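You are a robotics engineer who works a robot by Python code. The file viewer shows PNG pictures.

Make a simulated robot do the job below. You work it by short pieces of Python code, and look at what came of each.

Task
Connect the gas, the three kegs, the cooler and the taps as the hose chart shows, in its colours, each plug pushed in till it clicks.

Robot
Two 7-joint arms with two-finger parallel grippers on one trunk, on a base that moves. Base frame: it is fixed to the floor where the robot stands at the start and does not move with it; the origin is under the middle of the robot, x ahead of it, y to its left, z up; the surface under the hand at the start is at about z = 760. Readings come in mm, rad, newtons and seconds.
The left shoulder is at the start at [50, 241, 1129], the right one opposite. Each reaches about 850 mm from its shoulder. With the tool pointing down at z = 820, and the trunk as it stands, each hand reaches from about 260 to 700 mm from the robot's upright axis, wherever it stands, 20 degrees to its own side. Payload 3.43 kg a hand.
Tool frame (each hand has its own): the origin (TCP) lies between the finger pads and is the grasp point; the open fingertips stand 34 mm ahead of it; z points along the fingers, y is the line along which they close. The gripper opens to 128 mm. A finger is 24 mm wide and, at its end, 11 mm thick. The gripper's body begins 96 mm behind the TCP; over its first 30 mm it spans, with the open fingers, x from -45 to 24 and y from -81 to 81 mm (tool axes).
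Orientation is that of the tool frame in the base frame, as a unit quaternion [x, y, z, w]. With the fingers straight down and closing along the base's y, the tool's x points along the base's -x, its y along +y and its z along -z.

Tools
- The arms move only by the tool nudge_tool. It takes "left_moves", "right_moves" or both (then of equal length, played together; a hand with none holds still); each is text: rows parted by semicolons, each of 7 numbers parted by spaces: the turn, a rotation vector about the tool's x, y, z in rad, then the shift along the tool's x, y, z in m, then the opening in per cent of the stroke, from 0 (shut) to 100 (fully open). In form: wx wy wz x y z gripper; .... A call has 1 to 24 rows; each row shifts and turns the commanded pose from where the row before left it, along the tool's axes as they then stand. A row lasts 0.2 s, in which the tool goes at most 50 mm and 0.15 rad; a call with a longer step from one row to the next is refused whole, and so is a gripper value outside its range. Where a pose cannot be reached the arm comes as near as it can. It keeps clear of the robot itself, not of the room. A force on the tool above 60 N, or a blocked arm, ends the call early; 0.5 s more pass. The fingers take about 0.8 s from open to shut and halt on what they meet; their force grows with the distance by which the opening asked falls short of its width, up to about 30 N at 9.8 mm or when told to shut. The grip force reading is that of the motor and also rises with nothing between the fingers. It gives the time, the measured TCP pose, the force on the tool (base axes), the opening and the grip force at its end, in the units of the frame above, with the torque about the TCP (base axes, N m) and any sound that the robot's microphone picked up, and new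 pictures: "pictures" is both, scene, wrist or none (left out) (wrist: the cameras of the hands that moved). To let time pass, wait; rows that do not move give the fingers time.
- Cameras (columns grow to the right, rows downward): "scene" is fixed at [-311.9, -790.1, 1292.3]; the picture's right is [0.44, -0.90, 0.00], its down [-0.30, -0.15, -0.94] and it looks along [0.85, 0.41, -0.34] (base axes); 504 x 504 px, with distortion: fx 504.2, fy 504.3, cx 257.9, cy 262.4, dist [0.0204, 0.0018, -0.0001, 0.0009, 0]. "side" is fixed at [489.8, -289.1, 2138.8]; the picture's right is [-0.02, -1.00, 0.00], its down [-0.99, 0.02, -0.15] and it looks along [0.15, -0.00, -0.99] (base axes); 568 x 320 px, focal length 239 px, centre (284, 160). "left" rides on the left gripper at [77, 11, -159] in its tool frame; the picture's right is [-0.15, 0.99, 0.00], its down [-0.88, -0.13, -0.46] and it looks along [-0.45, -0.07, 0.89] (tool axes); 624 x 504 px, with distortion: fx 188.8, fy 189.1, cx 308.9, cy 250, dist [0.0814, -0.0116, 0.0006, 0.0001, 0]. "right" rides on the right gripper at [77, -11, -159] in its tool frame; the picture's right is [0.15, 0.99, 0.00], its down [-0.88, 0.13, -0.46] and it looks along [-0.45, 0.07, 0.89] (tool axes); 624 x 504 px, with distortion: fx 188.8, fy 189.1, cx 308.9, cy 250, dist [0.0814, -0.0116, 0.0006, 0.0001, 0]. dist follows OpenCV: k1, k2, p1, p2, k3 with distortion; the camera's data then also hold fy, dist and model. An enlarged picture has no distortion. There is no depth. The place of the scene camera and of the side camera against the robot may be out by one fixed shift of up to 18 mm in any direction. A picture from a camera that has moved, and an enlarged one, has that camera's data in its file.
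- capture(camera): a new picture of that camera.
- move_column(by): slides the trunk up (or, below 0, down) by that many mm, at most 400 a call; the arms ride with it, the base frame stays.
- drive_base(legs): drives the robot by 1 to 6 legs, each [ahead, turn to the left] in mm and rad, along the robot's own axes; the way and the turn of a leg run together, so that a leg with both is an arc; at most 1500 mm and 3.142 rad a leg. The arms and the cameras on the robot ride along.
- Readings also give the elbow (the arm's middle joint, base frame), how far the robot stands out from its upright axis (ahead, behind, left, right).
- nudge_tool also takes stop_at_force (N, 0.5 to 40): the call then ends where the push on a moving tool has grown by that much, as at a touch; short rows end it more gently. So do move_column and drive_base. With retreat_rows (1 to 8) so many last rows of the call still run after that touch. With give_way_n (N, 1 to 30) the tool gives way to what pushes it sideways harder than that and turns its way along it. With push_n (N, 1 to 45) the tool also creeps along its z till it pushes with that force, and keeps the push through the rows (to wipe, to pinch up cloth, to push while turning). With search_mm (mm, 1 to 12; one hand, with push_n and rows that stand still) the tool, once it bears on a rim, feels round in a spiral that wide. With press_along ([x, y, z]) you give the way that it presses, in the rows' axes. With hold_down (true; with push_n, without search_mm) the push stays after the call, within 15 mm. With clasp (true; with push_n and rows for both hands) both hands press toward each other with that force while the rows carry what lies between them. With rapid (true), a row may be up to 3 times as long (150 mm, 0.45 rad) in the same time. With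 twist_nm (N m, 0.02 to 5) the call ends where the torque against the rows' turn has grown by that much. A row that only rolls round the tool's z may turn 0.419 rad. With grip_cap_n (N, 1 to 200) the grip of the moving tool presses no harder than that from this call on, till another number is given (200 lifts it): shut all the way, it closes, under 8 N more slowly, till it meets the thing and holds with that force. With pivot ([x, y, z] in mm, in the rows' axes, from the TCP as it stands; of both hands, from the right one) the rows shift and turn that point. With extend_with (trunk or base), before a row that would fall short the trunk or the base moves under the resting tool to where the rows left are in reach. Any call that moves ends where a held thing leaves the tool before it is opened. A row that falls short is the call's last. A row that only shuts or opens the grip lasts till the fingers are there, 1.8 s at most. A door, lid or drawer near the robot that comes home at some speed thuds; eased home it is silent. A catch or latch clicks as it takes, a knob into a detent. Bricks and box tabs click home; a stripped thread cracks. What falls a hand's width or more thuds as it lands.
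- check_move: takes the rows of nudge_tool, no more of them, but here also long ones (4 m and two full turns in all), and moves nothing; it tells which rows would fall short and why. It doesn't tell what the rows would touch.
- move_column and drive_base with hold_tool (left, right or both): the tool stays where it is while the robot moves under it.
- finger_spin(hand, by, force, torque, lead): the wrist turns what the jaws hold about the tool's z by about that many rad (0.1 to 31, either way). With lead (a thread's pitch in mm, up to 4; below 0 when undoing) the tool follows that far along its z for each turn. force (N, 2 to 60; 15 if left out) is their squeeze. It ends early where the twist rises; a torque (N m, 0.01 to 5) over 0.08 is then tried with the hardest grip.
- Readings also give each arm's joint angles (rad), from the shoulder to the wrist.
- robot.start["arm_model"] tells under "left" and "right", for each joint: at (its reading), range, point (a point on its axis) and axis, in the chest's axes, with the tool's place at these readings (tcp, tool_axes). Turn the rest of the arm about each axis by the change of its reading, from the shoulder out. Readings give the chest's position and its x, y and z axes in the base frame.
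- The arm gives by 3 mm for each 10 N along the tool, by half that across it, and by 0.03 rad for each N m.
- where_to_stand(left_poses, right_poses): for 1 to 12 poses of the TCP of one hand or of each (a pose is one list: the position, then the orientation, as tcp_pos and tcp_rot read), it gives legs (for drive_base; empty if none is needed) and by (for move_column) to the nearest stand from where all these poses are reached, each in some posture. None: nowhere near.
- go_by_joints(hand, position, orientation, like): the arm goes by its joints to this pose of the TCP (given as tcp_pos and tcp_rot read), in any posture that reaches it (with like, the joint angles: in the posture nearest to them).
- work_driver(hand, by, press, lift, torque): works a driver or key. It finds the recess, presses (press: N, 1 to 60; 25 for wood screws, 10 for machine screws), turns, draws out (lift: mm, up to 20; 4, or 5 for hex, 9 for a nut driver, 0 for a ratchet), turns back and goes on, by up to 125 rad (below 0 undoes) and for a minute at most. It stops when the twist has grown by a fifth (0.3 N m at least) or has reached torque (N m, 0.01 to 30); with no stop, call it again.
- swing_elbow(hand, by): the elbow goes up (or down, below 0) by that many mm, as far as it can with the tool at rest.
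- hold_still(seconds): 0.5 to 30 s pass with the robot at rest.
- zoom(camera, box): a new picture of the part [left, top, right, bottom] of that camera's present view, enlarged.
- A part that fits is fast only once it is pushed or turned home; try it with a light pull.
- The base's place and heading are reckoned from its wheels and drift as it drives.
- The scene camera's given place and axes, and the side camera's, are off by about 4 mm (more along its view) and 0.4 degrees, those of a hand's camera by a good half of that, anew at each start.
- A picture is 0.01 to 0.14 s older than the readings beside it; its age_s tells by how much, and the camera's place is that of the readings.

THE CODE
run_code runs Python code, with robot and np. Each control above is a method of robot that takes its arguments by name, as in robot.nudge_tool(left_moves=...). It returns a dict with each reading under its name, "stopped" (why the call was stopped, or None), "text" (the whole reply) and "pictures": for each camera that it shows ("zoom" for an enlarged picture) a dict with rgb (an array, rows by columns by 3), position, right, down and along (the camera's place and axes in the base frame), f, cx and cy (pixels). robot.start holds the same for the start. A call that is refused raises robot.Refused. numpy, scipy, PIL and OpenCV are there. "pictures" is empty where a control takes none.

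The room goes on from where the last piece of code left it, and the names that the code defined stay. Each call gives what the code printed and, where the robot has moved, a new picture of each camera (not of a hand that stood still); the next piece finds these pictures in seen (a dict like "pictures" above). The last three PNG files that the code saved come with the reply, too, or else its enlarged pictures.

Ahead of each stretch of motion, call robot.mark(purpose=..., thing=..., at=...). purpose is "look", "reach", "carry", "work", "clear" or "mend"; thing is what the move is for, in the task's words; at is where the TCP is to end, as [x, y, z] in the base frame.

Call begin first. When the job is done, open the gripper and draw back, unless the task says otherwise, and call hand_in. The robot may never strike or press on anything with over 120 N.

Request:
begin()

```text
The code runs in /workdir/runs/start0.
time_s: 0.0
left_tcp_pos: [439.6, 39.4, 1187.8]
left_tcp_rot: [-0.001, 1.0, 0.0, 0.001]
left_ft_force: [-0.2, -0.8, -0.6]
left_ft_torque: [0.03, -0.01, 0.02]
left_finger_gap: 128.0
left_grasp_force: 0.1
left_joint angles: [2.222, 0.19, -1.574, 1.185, -1.002, 1.902, -2.047]
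left_elbow: [293.4, 276.6, 1314.5]
right_tcp_pos: [349.1, -344.9, 1000.2]
right_tcp_rot: [0.0, 1.0, 0.0, 0.0]
right_ft_force: [0.2, -0.2, -0.2]
right_ft_torque: [0.01, -0.02, -0.01]
right_finger_gap: 128.1
right_grasp_force: 0.0
right_joint angles: [-0.227, 2.044, 0.377, 2.119, 2.026, -1.431, 0.658]
right_elbow: [99.0, -515.0, 1270.3]
trunk travel left (down, up): [-300.0, 101.0]
robot x, y, heading: [1.3, 2.6, -0.002]
stands out: [485.0, 280.0, 341.0, 588.0]
chest position: [0.3, -0.9, 1128.8]
chest axes: [[1.0, 0.0, 0.0], [0.0, 1.0, 0.0], [0.0, 0.0, 1.0]]
at 0 s; pictures: scene, right, left, side
```

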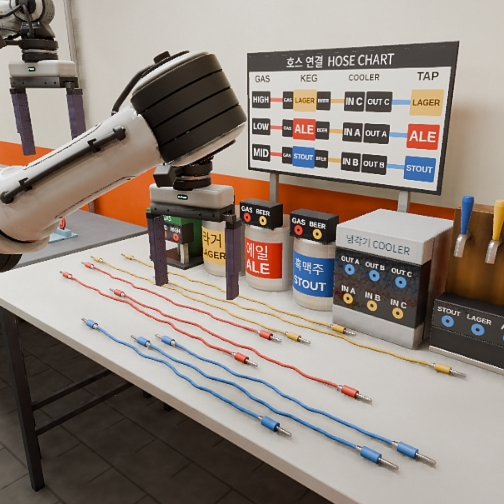

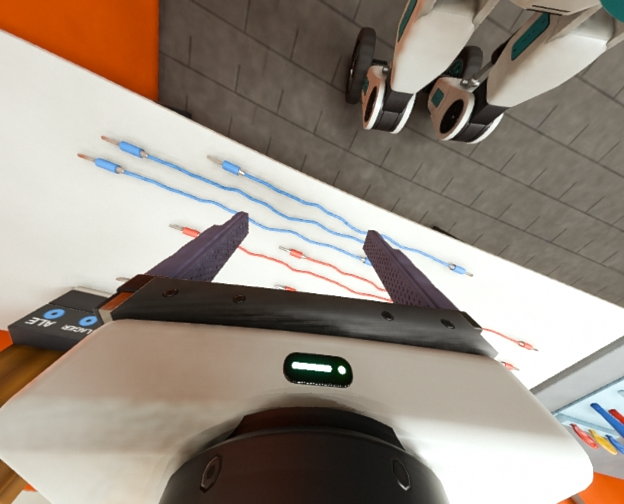

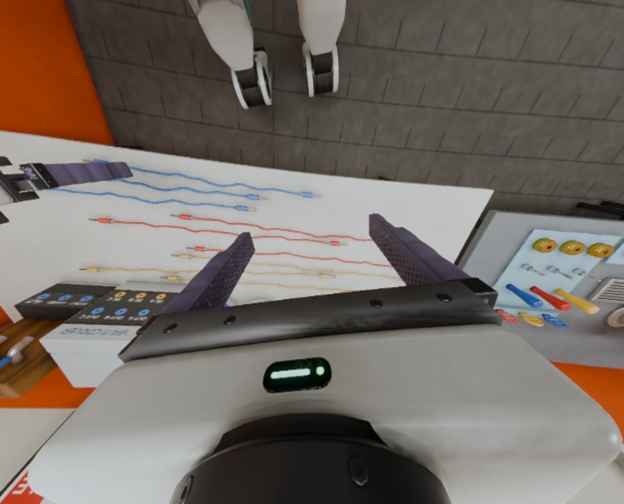

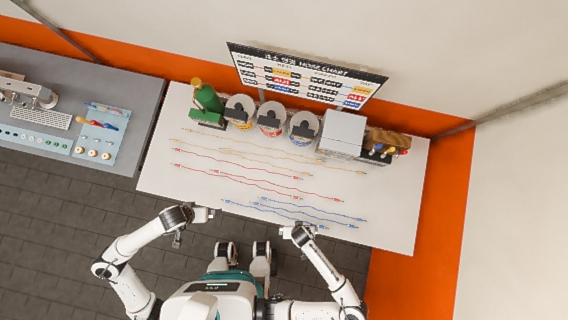

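```python
import os, json
from PIL import Image
print(robot.start.keys())
print(robot.start["arm_model"])
for k,v in robot.start["pictures"].items():
    print(k,{kk:vv for kk,vv in v.items() if kk!='rgb'})
def save(p,name):
    Image.fromarray(np.asarray(p['rgb']).astype(np.uint8)).save(name)
z=robot.zoom(camera="scene",box=[240,35,470,205]); save(z['pictures']['zoom'],'z1.png')
print(z['text'])
z2=robot.zoom(camera="scene",box=[140,180,340,330]); save(z2['pictures']['zoom'],'z2.png')
z3=robot.zoom(camera="scene",box=[320,200,504,390]); save(z3['pictures']['zoom'],'z3.png')
print({kk:vv for kk,vv in z3['pictures']['zoom'].items() if kk!='rgb'}, z3['pictures']['zoom']['rgb'].shape)
```

```text
dict_keys(['stopped', 'text', 'time_s', 'left_tcp_pos', 'left_tcp_rot', 'left_ft_force', 'left_ft_torque', 'left_finger_gap', 'left_grasp_force', 'left_joint angles', 'left_elbow', 'right_tcp_pos', 'right_tcp_rot', 'right_ft_force', 'right_ft_torque', 'right_finger_gap', 'right_grasp_force', 'right_joint angles', 'right_elbow', 'trunk travel left (down, up)', 'robot x, y, heading', 'stands out', 'chest position', 'chest axes', 'pictures', 'arm_model'])
{'left': {'at': [2.22198, 0.18989, -1.57429, 1.18595, -1.00147, 1.90293, -2.0471], 'range': [[-1.15192, 2.96706], [-0.40143, 2.56563], [-2.56563, 2.56563], [0.03491, 2.51327], [-2.86234, 2.86234], [-2.00713, 2.00713], [-3.00197, 3.00197]], 'point': [[50.0, 176.7, 0.0], [50.0, 241.1, 0.0], [122.6, 258.7, 55.4], [295.2, 280.0, 186.7], [350.2, 210.3, 228.3], [438.8, 39.1, 295.0], [438.9, 39.1, 240.0]], 'axis': [[0.0, -1.0, 0.0], [-0.6061, 0.0, 0.7954], [-0.7811, -0.1888, -0.5952], [0.6055, 0.0035, -0.7958], [-0.4344, 0.8393, -0.3269], [0.8881, 0.4597, 0.0003], [-0.0007, 0.0007, 1.0]], 'slides': [False, False, False, False, False, False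, False], 'tcp': [439.0, 39.0, 59.0], 'tool_axes': [[-1.0, -0.0014, -0.0006], [-0.0014, 1.0, -0.0007], [0.0007, -0.0007, -1.0]]}, 'right': {'at': [-0.22742, 2.04465, 0.37647, 2.11883, 2.0265, -1.43152, 0.65869], 'range': [[-1.15192, 2.96706], [-0.40143, 2.56563], [-2.56563, 2.56563], [0.03491, 2.51327], [-2.86234, 2.86234], [-2.00713, 2.00713], [-3.00197, 3.00197]], 'point': [[50.0, -176.8, 0.0], [50.0, -241.2, 0.0], [59.6, -323.9, 41.3], [101.5, -513.6, 140.0], [188.6, -468.8, 135.4], [348.3, -345.1, 107.2], [348.3, -345.1, 52.2]], 'axis': [[0.0, -1.0, 0.0], [-0.9743, 0.0, 0.2254], [0.1029, -0.8898, 0.4445], [-0.1716, 0.4243, 0.8891], [0.7828, 0.6067, -0.1385], [0.6127, -0.7903, 0.0005], [0.0005, -0.0002, -1.0]], 'slides': [False, False, False, False, False, False, False], 'tcp': [348.4, -345.1, -128.8], 'tool_axes': [[-1.0, -0.0007, -0.0005], [-0.0007, 1.0, -0.0002], [0.0005, -0.0002, -1.0]]}}
scene {'position': array([-311.9, -790.1, 1292.3]), 'right': array([ 0.4401, -0.8979,  0.    ]), 'down': array([-0.3018, -0.1479, -0.9418]), 'along': array([ 0.8457,  0.4145, -0.3361]), 'f': 504.2, 'cx': 257.9, 'cy': 262.4, 'fy': 504.3, 'dist': array([ 0.0204,  0.0018, -0.0001,  0.0009,  0.    ]), 'model': 'radial', 'age_s': 0.091}
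right {'position': array([ 272.4, -355.4, 1159.3]), 'right': array([-1.474e-01,  9.891e-01,  1.000e-04]), 'down': array([0.8801, 0.1311, 0.4562]), 'along': array([ 0.4512,  0.0674, -0.8898]), 'f': 188.8, 'cx': 308.9, 'cy': 250.0, 'fy': 189.1, 'dist': array([ 0.0814, -0.0116,  0.0006,  0.0001,  0.    ]), 'model': 'radial', 'age_s': 0.077}
left {'position': array([ 362.2,   50.3, 1347. ]), 'right': array([ 0.146 ,  0.9892, -0.0016]), 'down': array([ 0.8806, -0.1293,  0.4559]), 'along': array([ 0.4508, -0.068 , -0.8901]), 'f': 188.8, 'cx': 308.9, 'cy': 250.0, 'fy': 189.1, 'dist': array([ 0.0814, -0.0116,  0.0006,  0.0001,  0.    ]), 'model': 'radial', 'age_s': 0.088}
side {'position': array([ 489.8, -289.1, 2138.8]), 'right': array([-0.0189, -0.9998,  0.    ]), 'down': array([-0.9888,  0.0187, -0.1481]), 'along': array([ 0.148 , -0.0028, -0.989 ]), 'f': 239.3, 'cx': 284.0, 'cy': 160.0, 'age_s': 0.072}
2.20 times; it has an f, cx and cy of its own
{'position': array([-311.9, -790.1, 1292.3]), 'right': array([ 0.4401, -0.8979,  0.    ]), 'down': array([-0.3018, -0.1479, -0.9418]), 'along': array([ 0.8457,  0.4145, -0.3361]), 'f': 1339.7, 'cx': -155.3, 'cy': 165.5, 'age_s': 0.091} (504, 504, 3)
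at 0 s; pictures: z1.png, z2.png, z3.png
```

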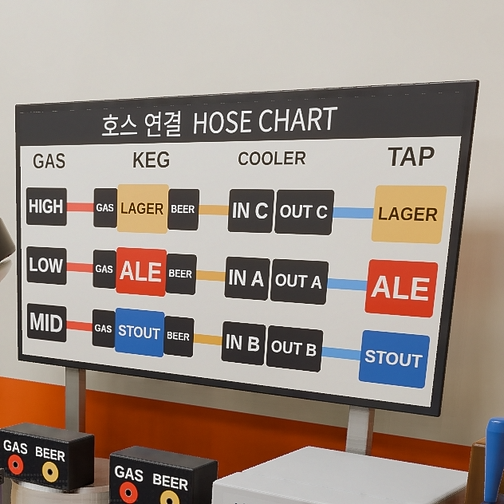

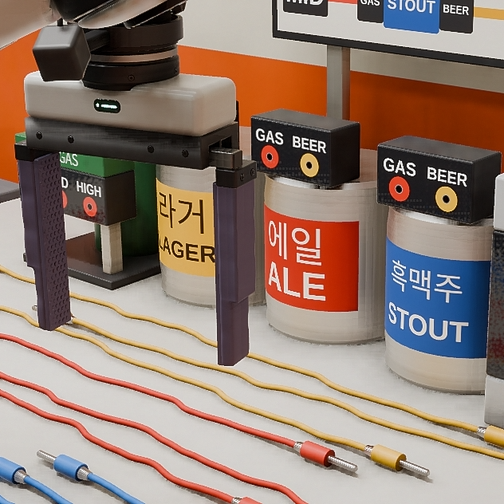

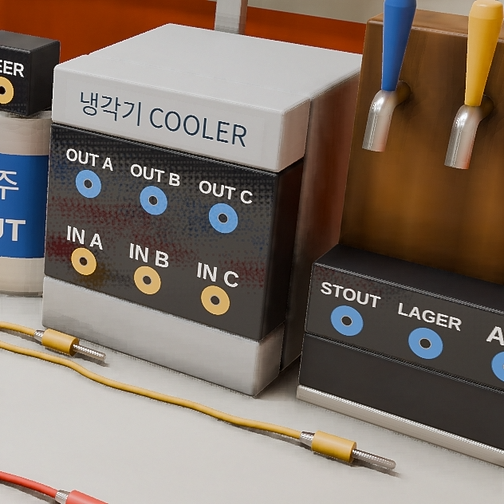

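```python
Z={}
def zm(cam,box,name):
    z=robot.zoom(camera=cam,box=box); p=z['pictures']['zoom']; save(p,name); Z[name]=p
    print(name,p['rgb'].shape,p['f'],p['cx'],p['cy'])
    return p
zm('side',[130,60,450,260],'s1.png')
zm('side',[160,110,280,200],'s2.png')
zm('side',[270,130,390,240],'s3.png')
```

```text
s1.png (320, 568, 3) 382.8 274.4 160.0
s2.png (320, 568, 3) 850.7 511.6 177.8
s3.png (320, 568, 3) 696.0 150.2 87.3
at 0 s; pictures: s1.png, s2.png, s3.png
```

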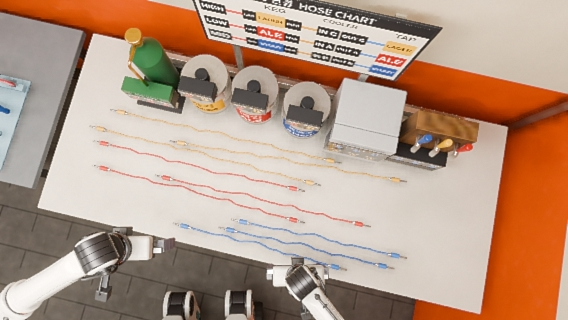

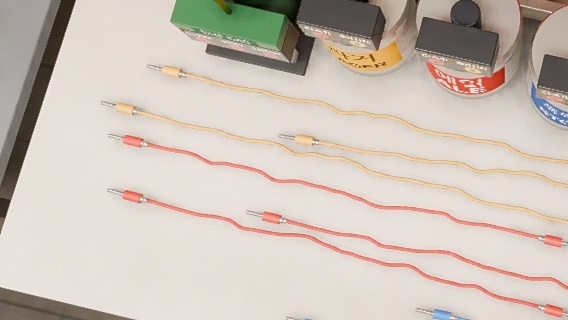

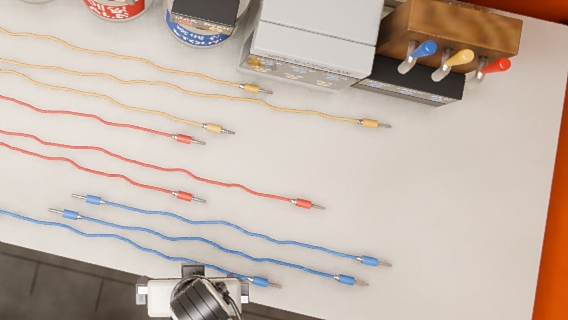

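```python
import cv2
from scipy.spatial.transform import Rotation as Rot
np.set_printoptions(precision=3,suppress=True,linewidth=160)
def ray(p,u,v):
    f=p['f']; fy=p.get('fy',f)
    if 'dist' in p and p['dist'] is not None:
        K=np.array([[f,0,p['cx']],[0,fy,p['cy']],[0,0,1]])
        xy=cv2.undistortPointsIter(np.array([[[u,v]]],float),K,np.array(p['dist'],float),None,None,(3,100,1e-9))[0,0]
    else:
        xy=np.array([(u-p['cx'])/f,(v-p['cy'])/fy])
    d=np.array(p['along'])+xy[0]*np.array(p['right'])+xy[1]*np.array(p['down'])
    return np.array(p['position'],float),d/np.linalg.norm(d)
def onz(p,u,v,z):
    o,d=ray(p,u,v); return o+d*(z-o[2])/d[2]
def onplane(p,u,v,p0,n):
    o,d=ray(p,u,v); return o+d*np.dot(np.array(p0)-o,n)/np.dot(d,n)
def proj(p,X):
    q=np.array(X,float)-np.array(p['position'])
    zc=q@np.array(p['along']); x=q@np.array(p['right'])/zc; y=q@np.array(p['down'])/zc
    if 'dist' in p and p['dist'] is not None:
        k1,k2,p1,p2,k3=p['dist']; r2=x*x+y*y; c=1+k1*r2+k2*r2*r2+k3*r2**3
        x,y=x*c+2*p1*x*y+p2*(r2+2*x*x), y*c+p1*(r2+2*y*y)+2*p2*x*y
    return np.array([p['f']*x+p['cx'],p.get('fy',p['f'])*y+p['cy']])
def tri(obs):
    A=np.zeros((3,3));b=np.zeros(3);R=[]
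    for p,u,v in obs:
        o,d=ray(p,u,v);M=np.eye(3)-np.outer(d,d);A+=M;b+=M@o;R.append((o,M))
    X=np.linalg.solve(A,b)
    return X,[float(np.linalg.norm(M@(X-o))) for o,M in R]
def up(p,name,k=2):
    im=Image.fromarray(np.asarray(p['rgb']).astype(np.uint8)); im.resize((im.width*k,im.height*k),Image.LANCZOS).save(name)
def zm(cam,box,name,k=1):
    z=robot.zoom(camera=cam,box=box); p=z['pictures']['zoom']; Z[name]=p
    up(p,name+'.png',k)
    print(name,p['rgb'].shape,p['f'],p['cx'],p['cy'])
    return p
zm('scene',[40,240,200,400],'a1',2)
zm('scene',[220,310,380,470],'a2',2)
zm('scene',[330,330,490,490],'a3',2)
```

```text
a1 (504, 504, 3) 1590.6 685.9 70.5
a2 (504, 504, 3) 1590.6 119.4 -149.5
a3 (504, 504, 3) 1595.6 -226.6 -212.9
at 0 s; pictures: a1.png, a2.png, a3.png
```

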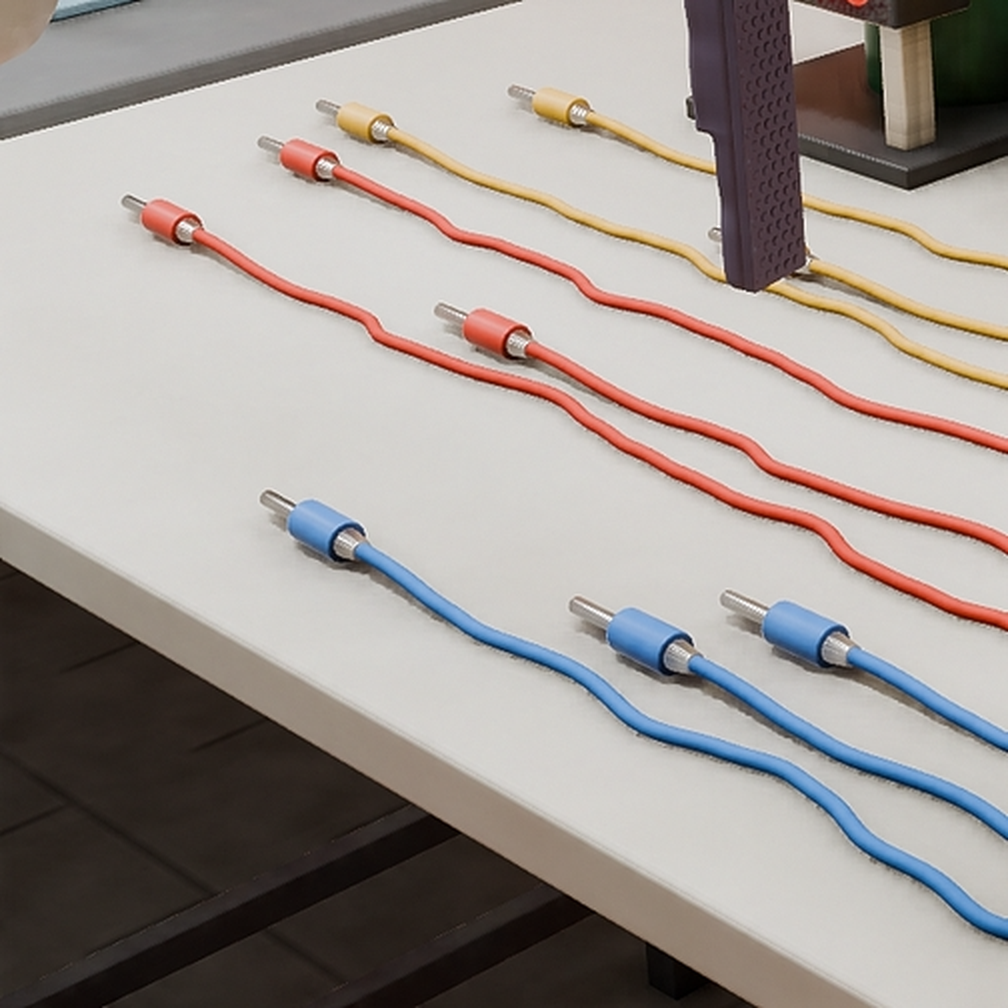

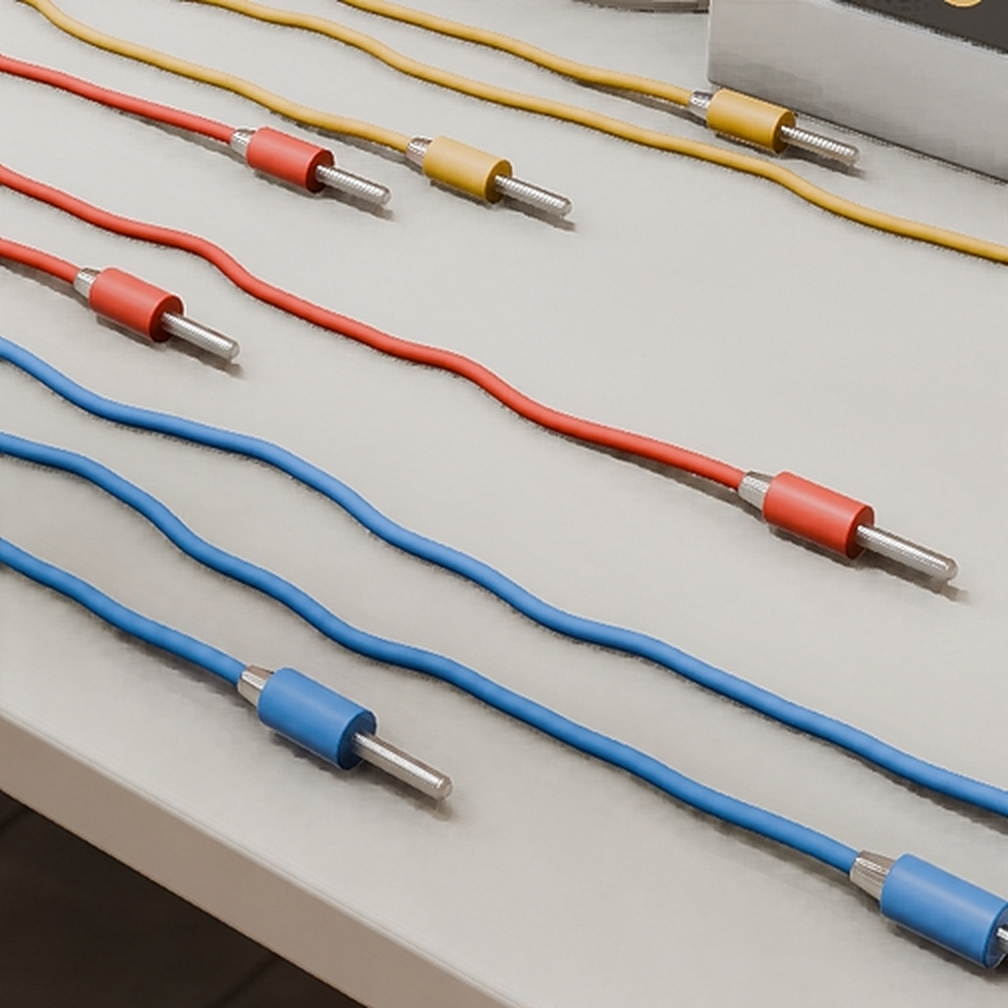

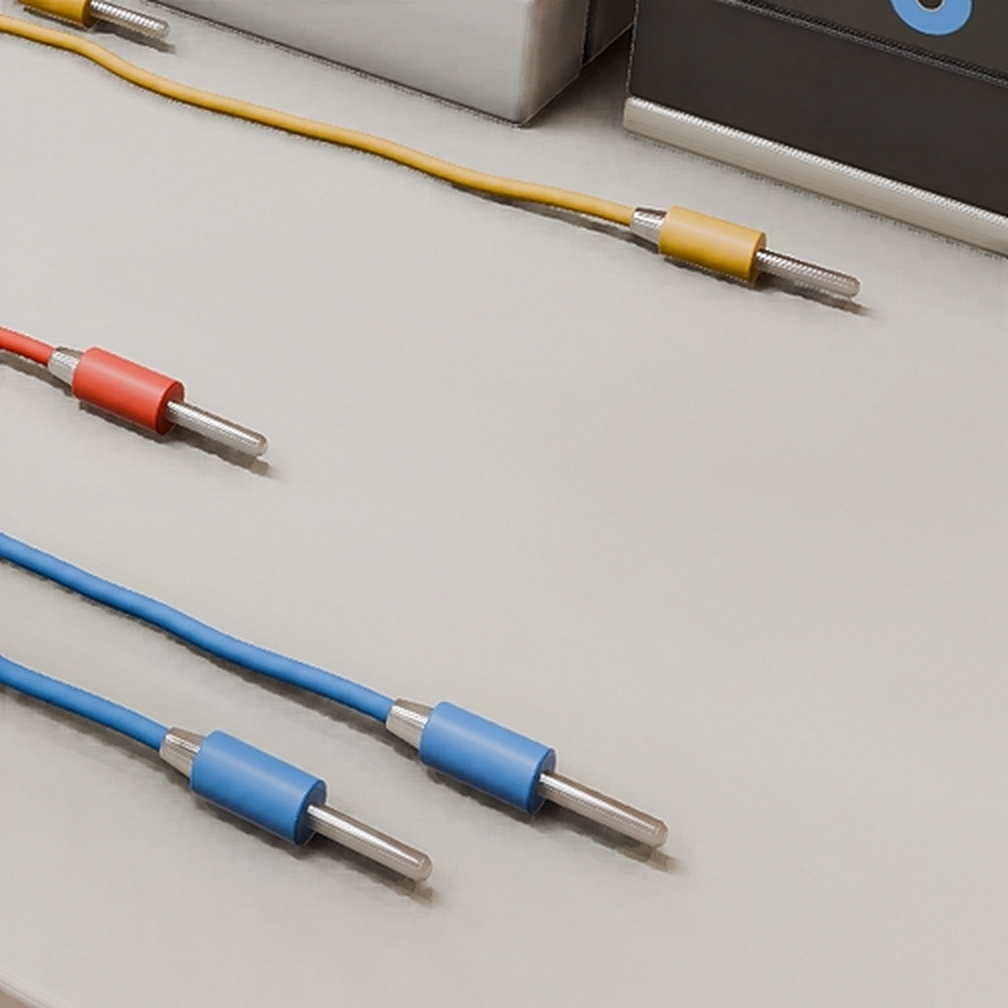

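```python
zm('side',[160,120,255,173],'b1',2)
zm('side',[215,160,310,213],'b2',2)
zm('side',[285,145,380,198],'b3',2)
```

```text
b1 (320, 568, 3) 1430.5 741.4 240.7
b2 (320, 568, 3) 1430.5 412.5 1.6
b3 (320, 568, 3) 1430.5 -6.0 91.2
at 0 s; pictures: b1.png, b2.png, b3.png
```

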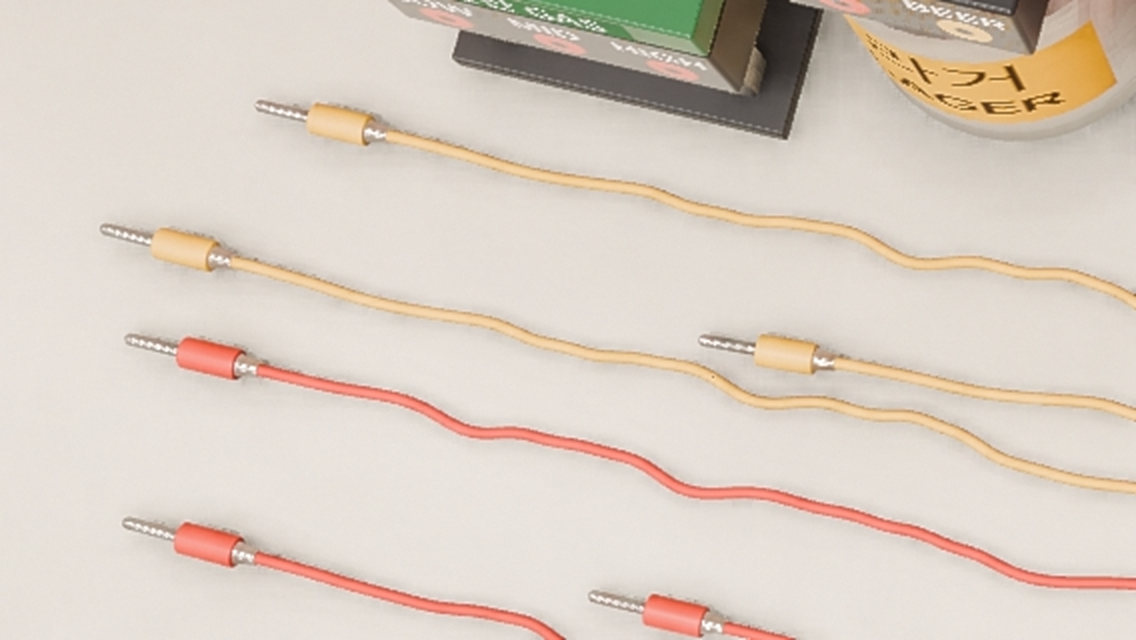

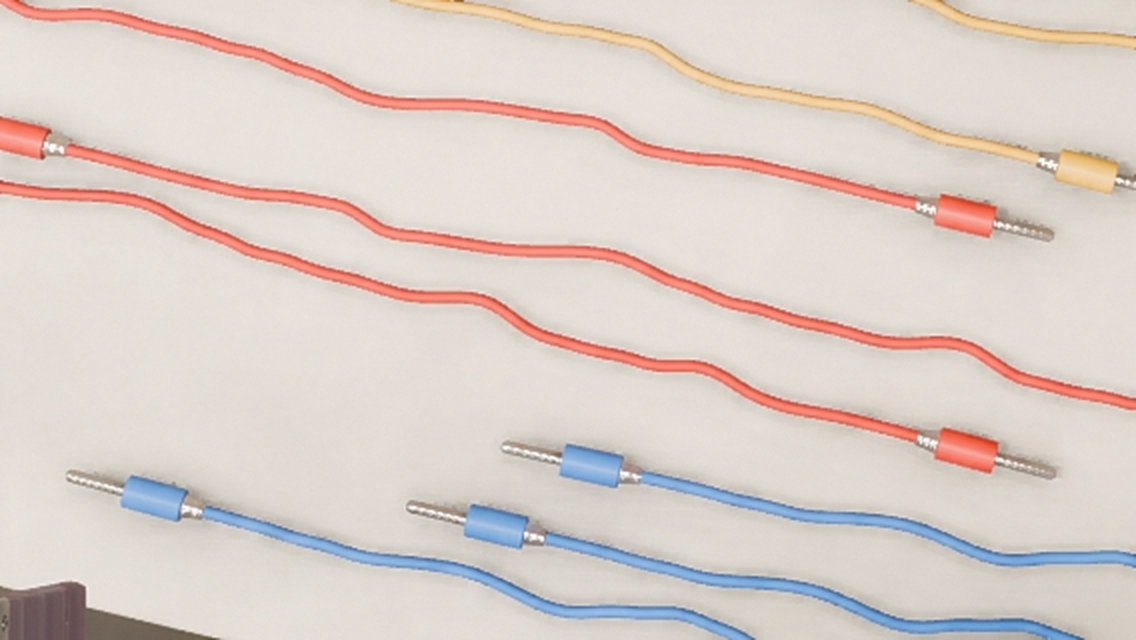

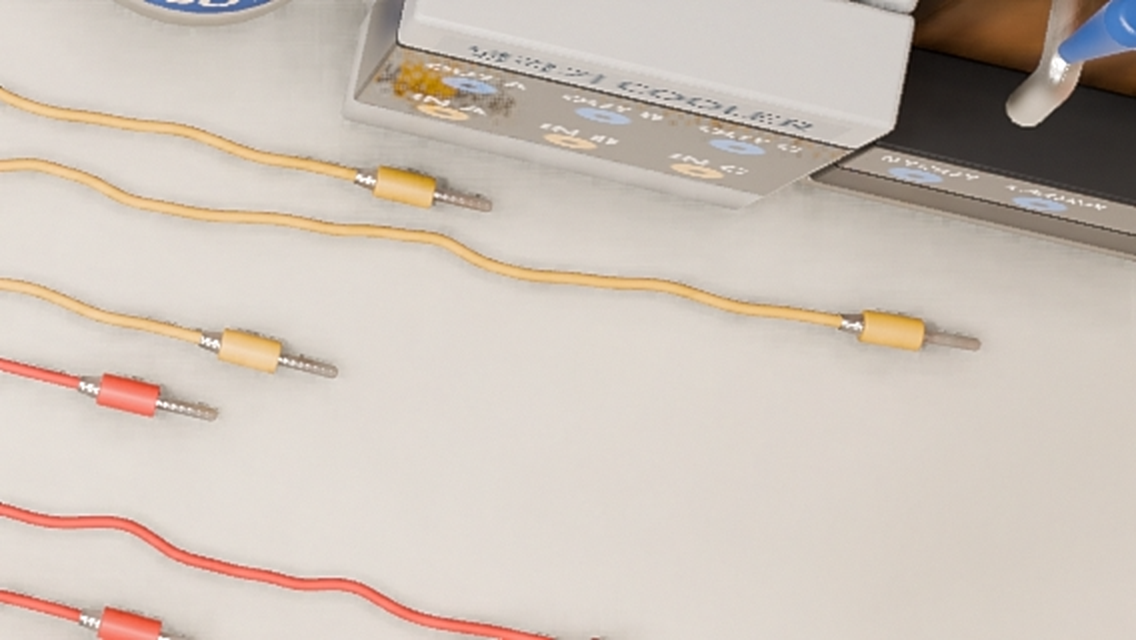

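```python
zm('side',[285,190,380,243],'b4',2)
zm('side',[180,85,285,144],'b5',2)
zm('side',[285,112,415,185],'b6',2)
```

```text
b4 (320, 568, 3) 1430.5 -6.0 -177.8
b5 (320, 568, 3) 1294.3 562.6 406.1
b6 (320, 568, 3) 1045.4 -4.4 210.2
at 0 s; pictures: b4.png, b5.png, b6.png
```

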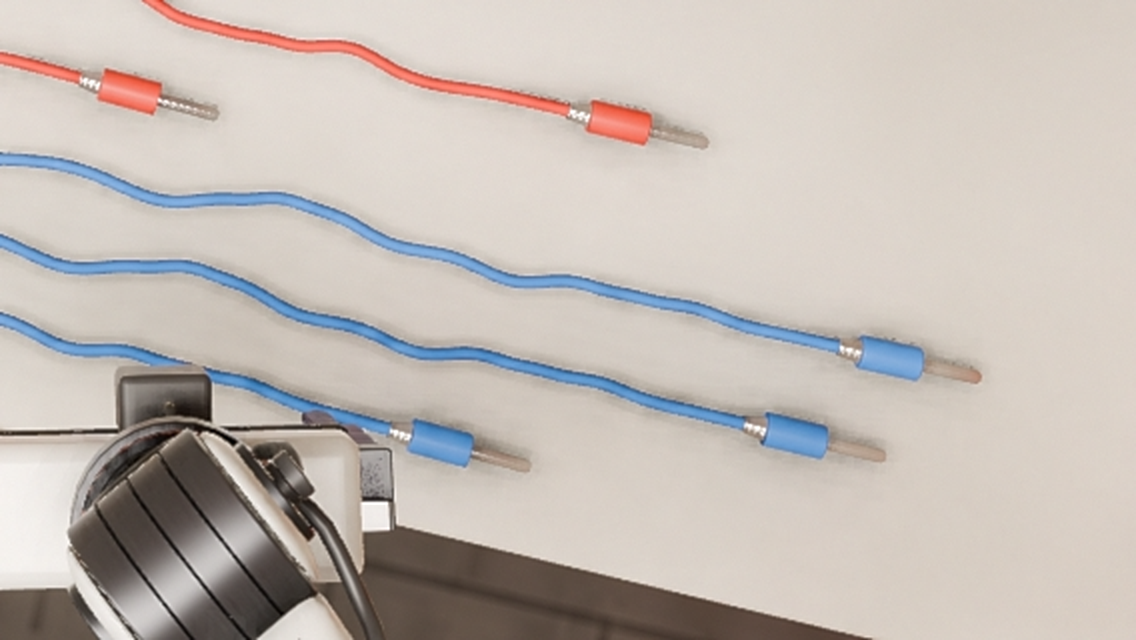

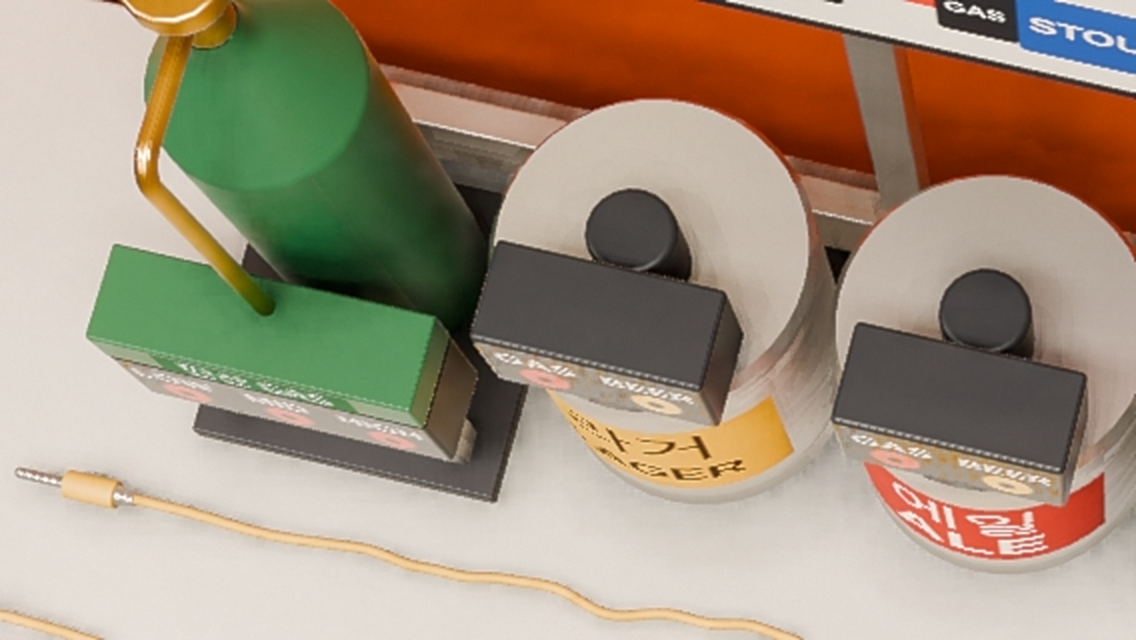

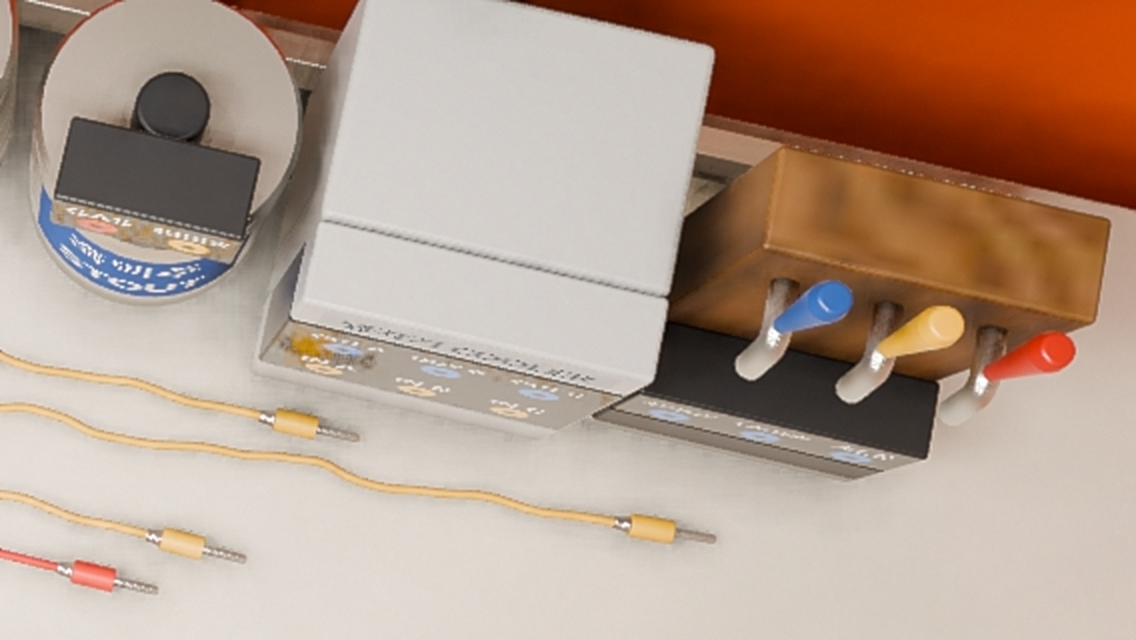

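```python
zm('scene',[236,180,340,284],'c1',2)
zm('scene',[326,236,420,330],'c2',2)
zm('scene',[420,280,504,364],'c3',2)
```

```text
c1 (504, 504, 3) 2443.7 106.3 399.1
c2 (504, 504, 3) 2707.8 -364.6 141.4
c3 (504, 504, 3) 3035.8 -970.5 -105.7
at 0 s; pictures: c1.png, c2.png, c3.png
```

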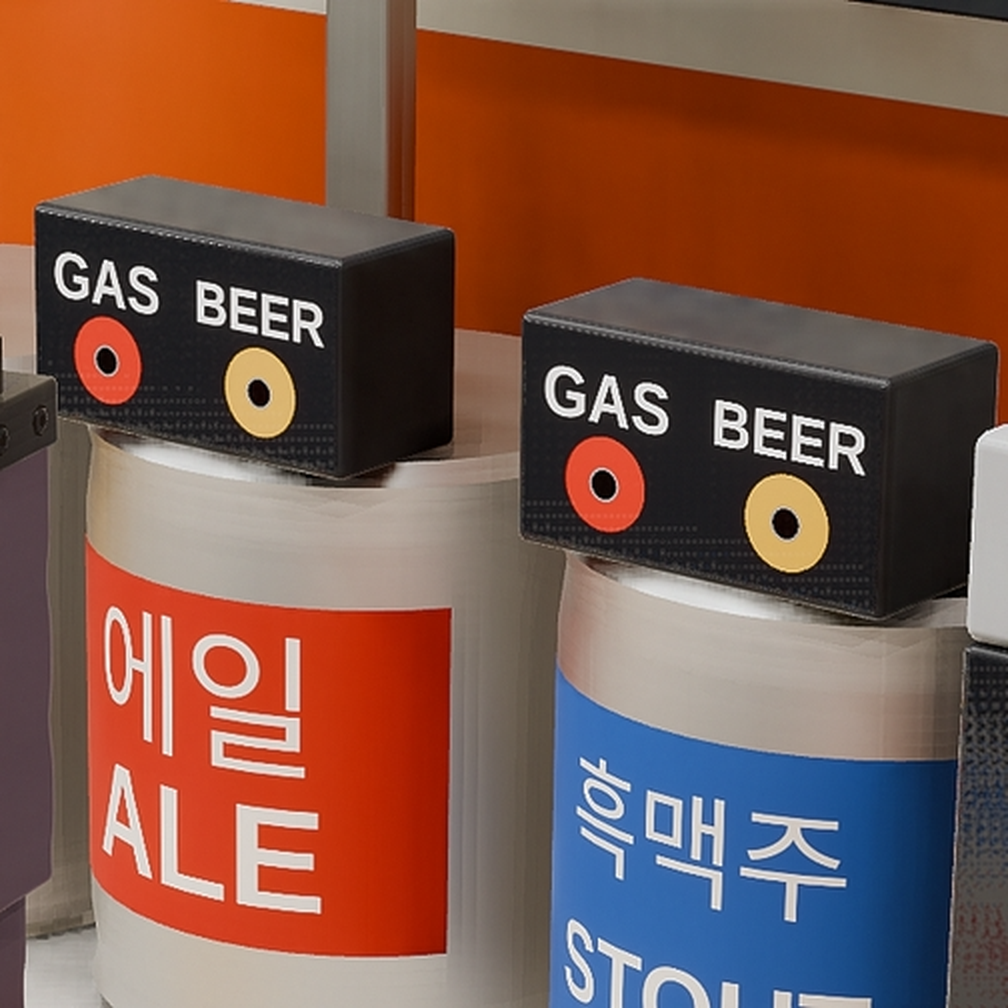

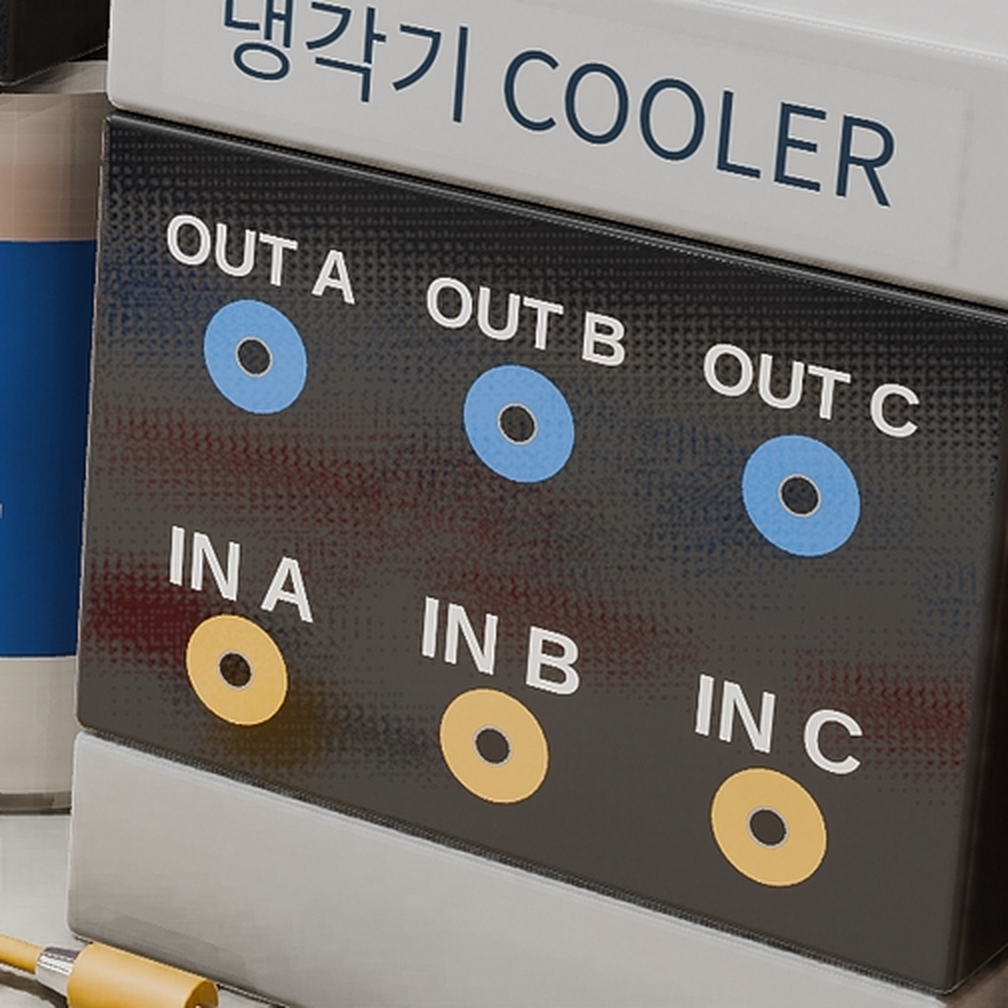

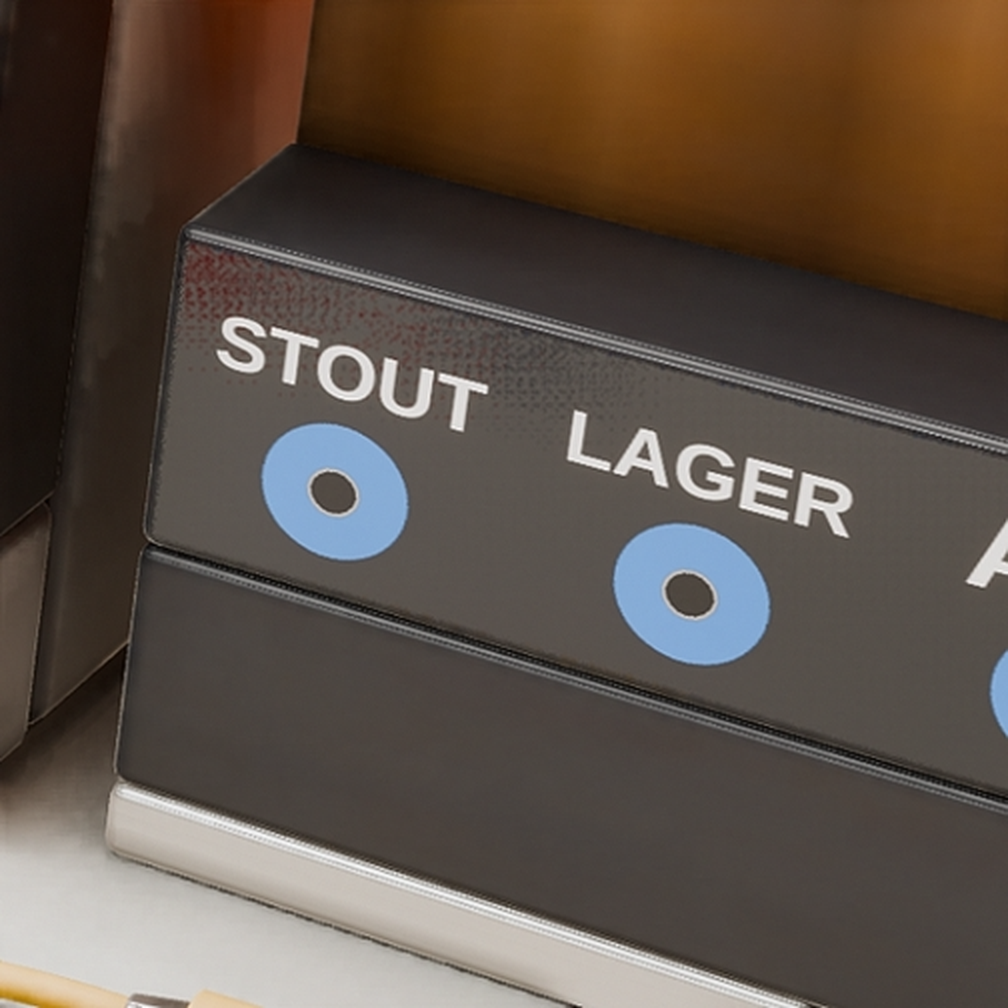

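```python
def o(n,u,v,k=2): return (Z[n],u/k,v/k)
PL={'Y1L':[o('b1',340,124),o('a1',558,106)],'Y3L':[o('b1',184,250),o('a1',362,122)],'R1L':[o('b1',209,358),o('a1',306,160)],
'R3L':[o('b1',207,545),o('a1',170,222)],'R2L':[o('b1',676,615),o('a1',497,333)],'B3L':[o('b2',154,499),o('a1',325,531)],
'B2L':[o('b2',497,526),o('a1',648,640)],'B1L':[o('b2',592,466),o('a1',806,634)],
'Y1R':[o('b3',405,187),o('a2',751,121)],'Y3R':[o('b3',250,351),o('a2',468,170)],'R1R':[o('b3',128,396),o('a2',289,160)],
'R3R':[o('b4',130,91),o('a2',136,304)],'R2R':[o('b4',619,123),o('a2',818,515)],'B3R':[o('b4',442,443),o('a2',316,718)],
'Y2R':[o('b3',893,330),o('a3',712,245)],'B2R':[o('b4',795,436),o('a3',258,788)],'B1R':[o('b4',892,358),o('a3',488,757)]}
for k,v in PL.items(): print(k,*tri(v))
PO={'aleG':[o('b5',893,459),o('c1',106,360)],'aleB':[o('b5',1008,485),o('c1',258,393)],'stG':[o('b6',96,227),o('c1',604,484)],'stB':[o('b6',189,247),o('c1',786,523)],
'oA':[o('b3',468,85),o('c2',254,356)],'oB':[o('b3',603,115),o('c2',517,423)],'oC':[o('b3',738,146),o('c2',800,495)],
'iA':[o('b3',442,113),o('c2',235,669)],'iB':[o('b3',569,142),o('c2',492,745)],'iC':[o('b3',697,171),o('c2',767,826)],
'tS':[o('b3',915,175),o('c3',333,492)],'tL':[o('b3',1039,205),o('c3',690,594)],'gH':[o('b5',392,438),(z2['pictures']['zoom'],90,206)]}
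for k,v in PO.items(): print(k,*tri(v))
# plug dimensions
for nm,a,b in [('tip',o('b4',982,377),o('a3',664,834)),('front',o('b4',922,365),o('a3',541,781)),('back',o('b4',862,352),o('a3',432,733)),('cone',o('b4',838,348),o('a3',390,709))]:
    print(nm,*tri([a,b]))
```

```text
Y1L [888.233 267.417 760.935] [3.837028844328035, 3.8370288443281155]
Y3L [826.016 341.665 760.513] [4.164805294732003, 4.164805294731796]
R1L [771.584 327.061 760.164] [4.058802500396938, 4.058802500396735]
R3L [679.478 323.283 760.287] [4.542554837059592, 4.542554837059373]
R2L [640.396  94.822 761.822] [4.004769370205075, 4.004769370205099]
B3L [466.639  26.695 761.758] [3.8757471889551374, 3.8757471889550956]
B2L [ 450.416 -135.649  763.07 ] [3.2097082213284374, 3.2097082213285044]
B1L [ 477.822 -181.275  762.87 ] [3.755084416030513, 3.755084416030557]
Y1R [ 691.067 -499.4    763.973] [4.168231667686666, 4.168231667686669]
Y3R [ 612.918 -421.455  763.431] [4.1800333282952895, 4.180033328295193]
R1R [ 592.463 -361.97   763.317] [4.1062721684432475, 4.106272168443274]
R3R [ 481.812 -359.771  763.333] [3.8958718685353357, 3.8958718685353912]
R2R [ 462.001 -591.566  764.228] [4.109741100748754, 4.109741100749053]
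B3R [ 316.528 -500.675  763.76 ] [3.4372650356253778, 3.437265035625308]
Y2R [ 616.307 -731.693  764.807] [3.9772874252667245, 3.9772874252669412]
B2R [ 316.361 -666.272  764.093] [4.056302764454554, 4.056302764454548]
B1R [ 350.766 -713.608  764.668] [3.8896700710821395, 3.889670071082444]
aleG [ 839.123 -189.385  955.966] [3.7203257105507888, 3.7203257105507355]
aleB [ 824.999 -242.937  956.294] [3.066837496094136, 3.066837496094316]
stG [ 780.506 -358.82   956.928] [3.835773739329098, 3.835773739329092]
stB [ 767.271 -411.897  957.212] [3.3453533334329664, 3.3453533334328758]
oA [ 715.606 -507.99   902.004] [3.900507350184014, 3.9005073501839]
oB [ 700.891 -566.429  902.202] [3.6760424987378855, 3.676042498737701]
oC [ 685.873 -624.917  902.411] [3.7375699122018964, 3.737569912201838]
iA [ 715.565 -507.922  831.675] [4.263984690361997, 4.263984690361874]
iB [ 700.693 -566.197  831.86 ] [4.291743039628876, 4.291743039628866]
iC [ 685.8   -624.614  832.16 ] [4.215266972056456, 4.2152669720563525]
tS [ 681.087 -723.849  837.256] [4.384110203771501, 4.384110203771593]
tL [ 665.929 -780.113  837.757] [4.696907550199518, 4.6969075501992865]
gH [885.113  76.242 854.655] [3.800652761245331, 3.8006527612451277]
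tip [ 341.29  -755.264  765.181] [4.126292434387541, 4.12629243438746]
front [ 347.243 -726.922  765.278] [3.5480454953155807, 3.5480454953156184]
back [ 353.779 -699.742  764.448] [3.847842497001563, 3.847842497001581]
cone [ 356.094 -688.586  765.809] [4.230344492327146, 4.2303444923273075]
at 0 s; pictures: none, as the robot has not moved
```

```python
zm('right',[70,110,260,263],'r1',2)
zm('right',[220,190,410,343],'r2',2)
zm('right',[0,250,130,355],'r3',2)
```

```text
r1 (503, 624, 3) 645.5 767.2 458.9
r2 (503, 624, 3) 630.7 292.6 198.6
r3 (503, 624, 3) 970.9 1449.5 1.0
at 0 s; pictures: r1.png, r2.png, r3.png
```

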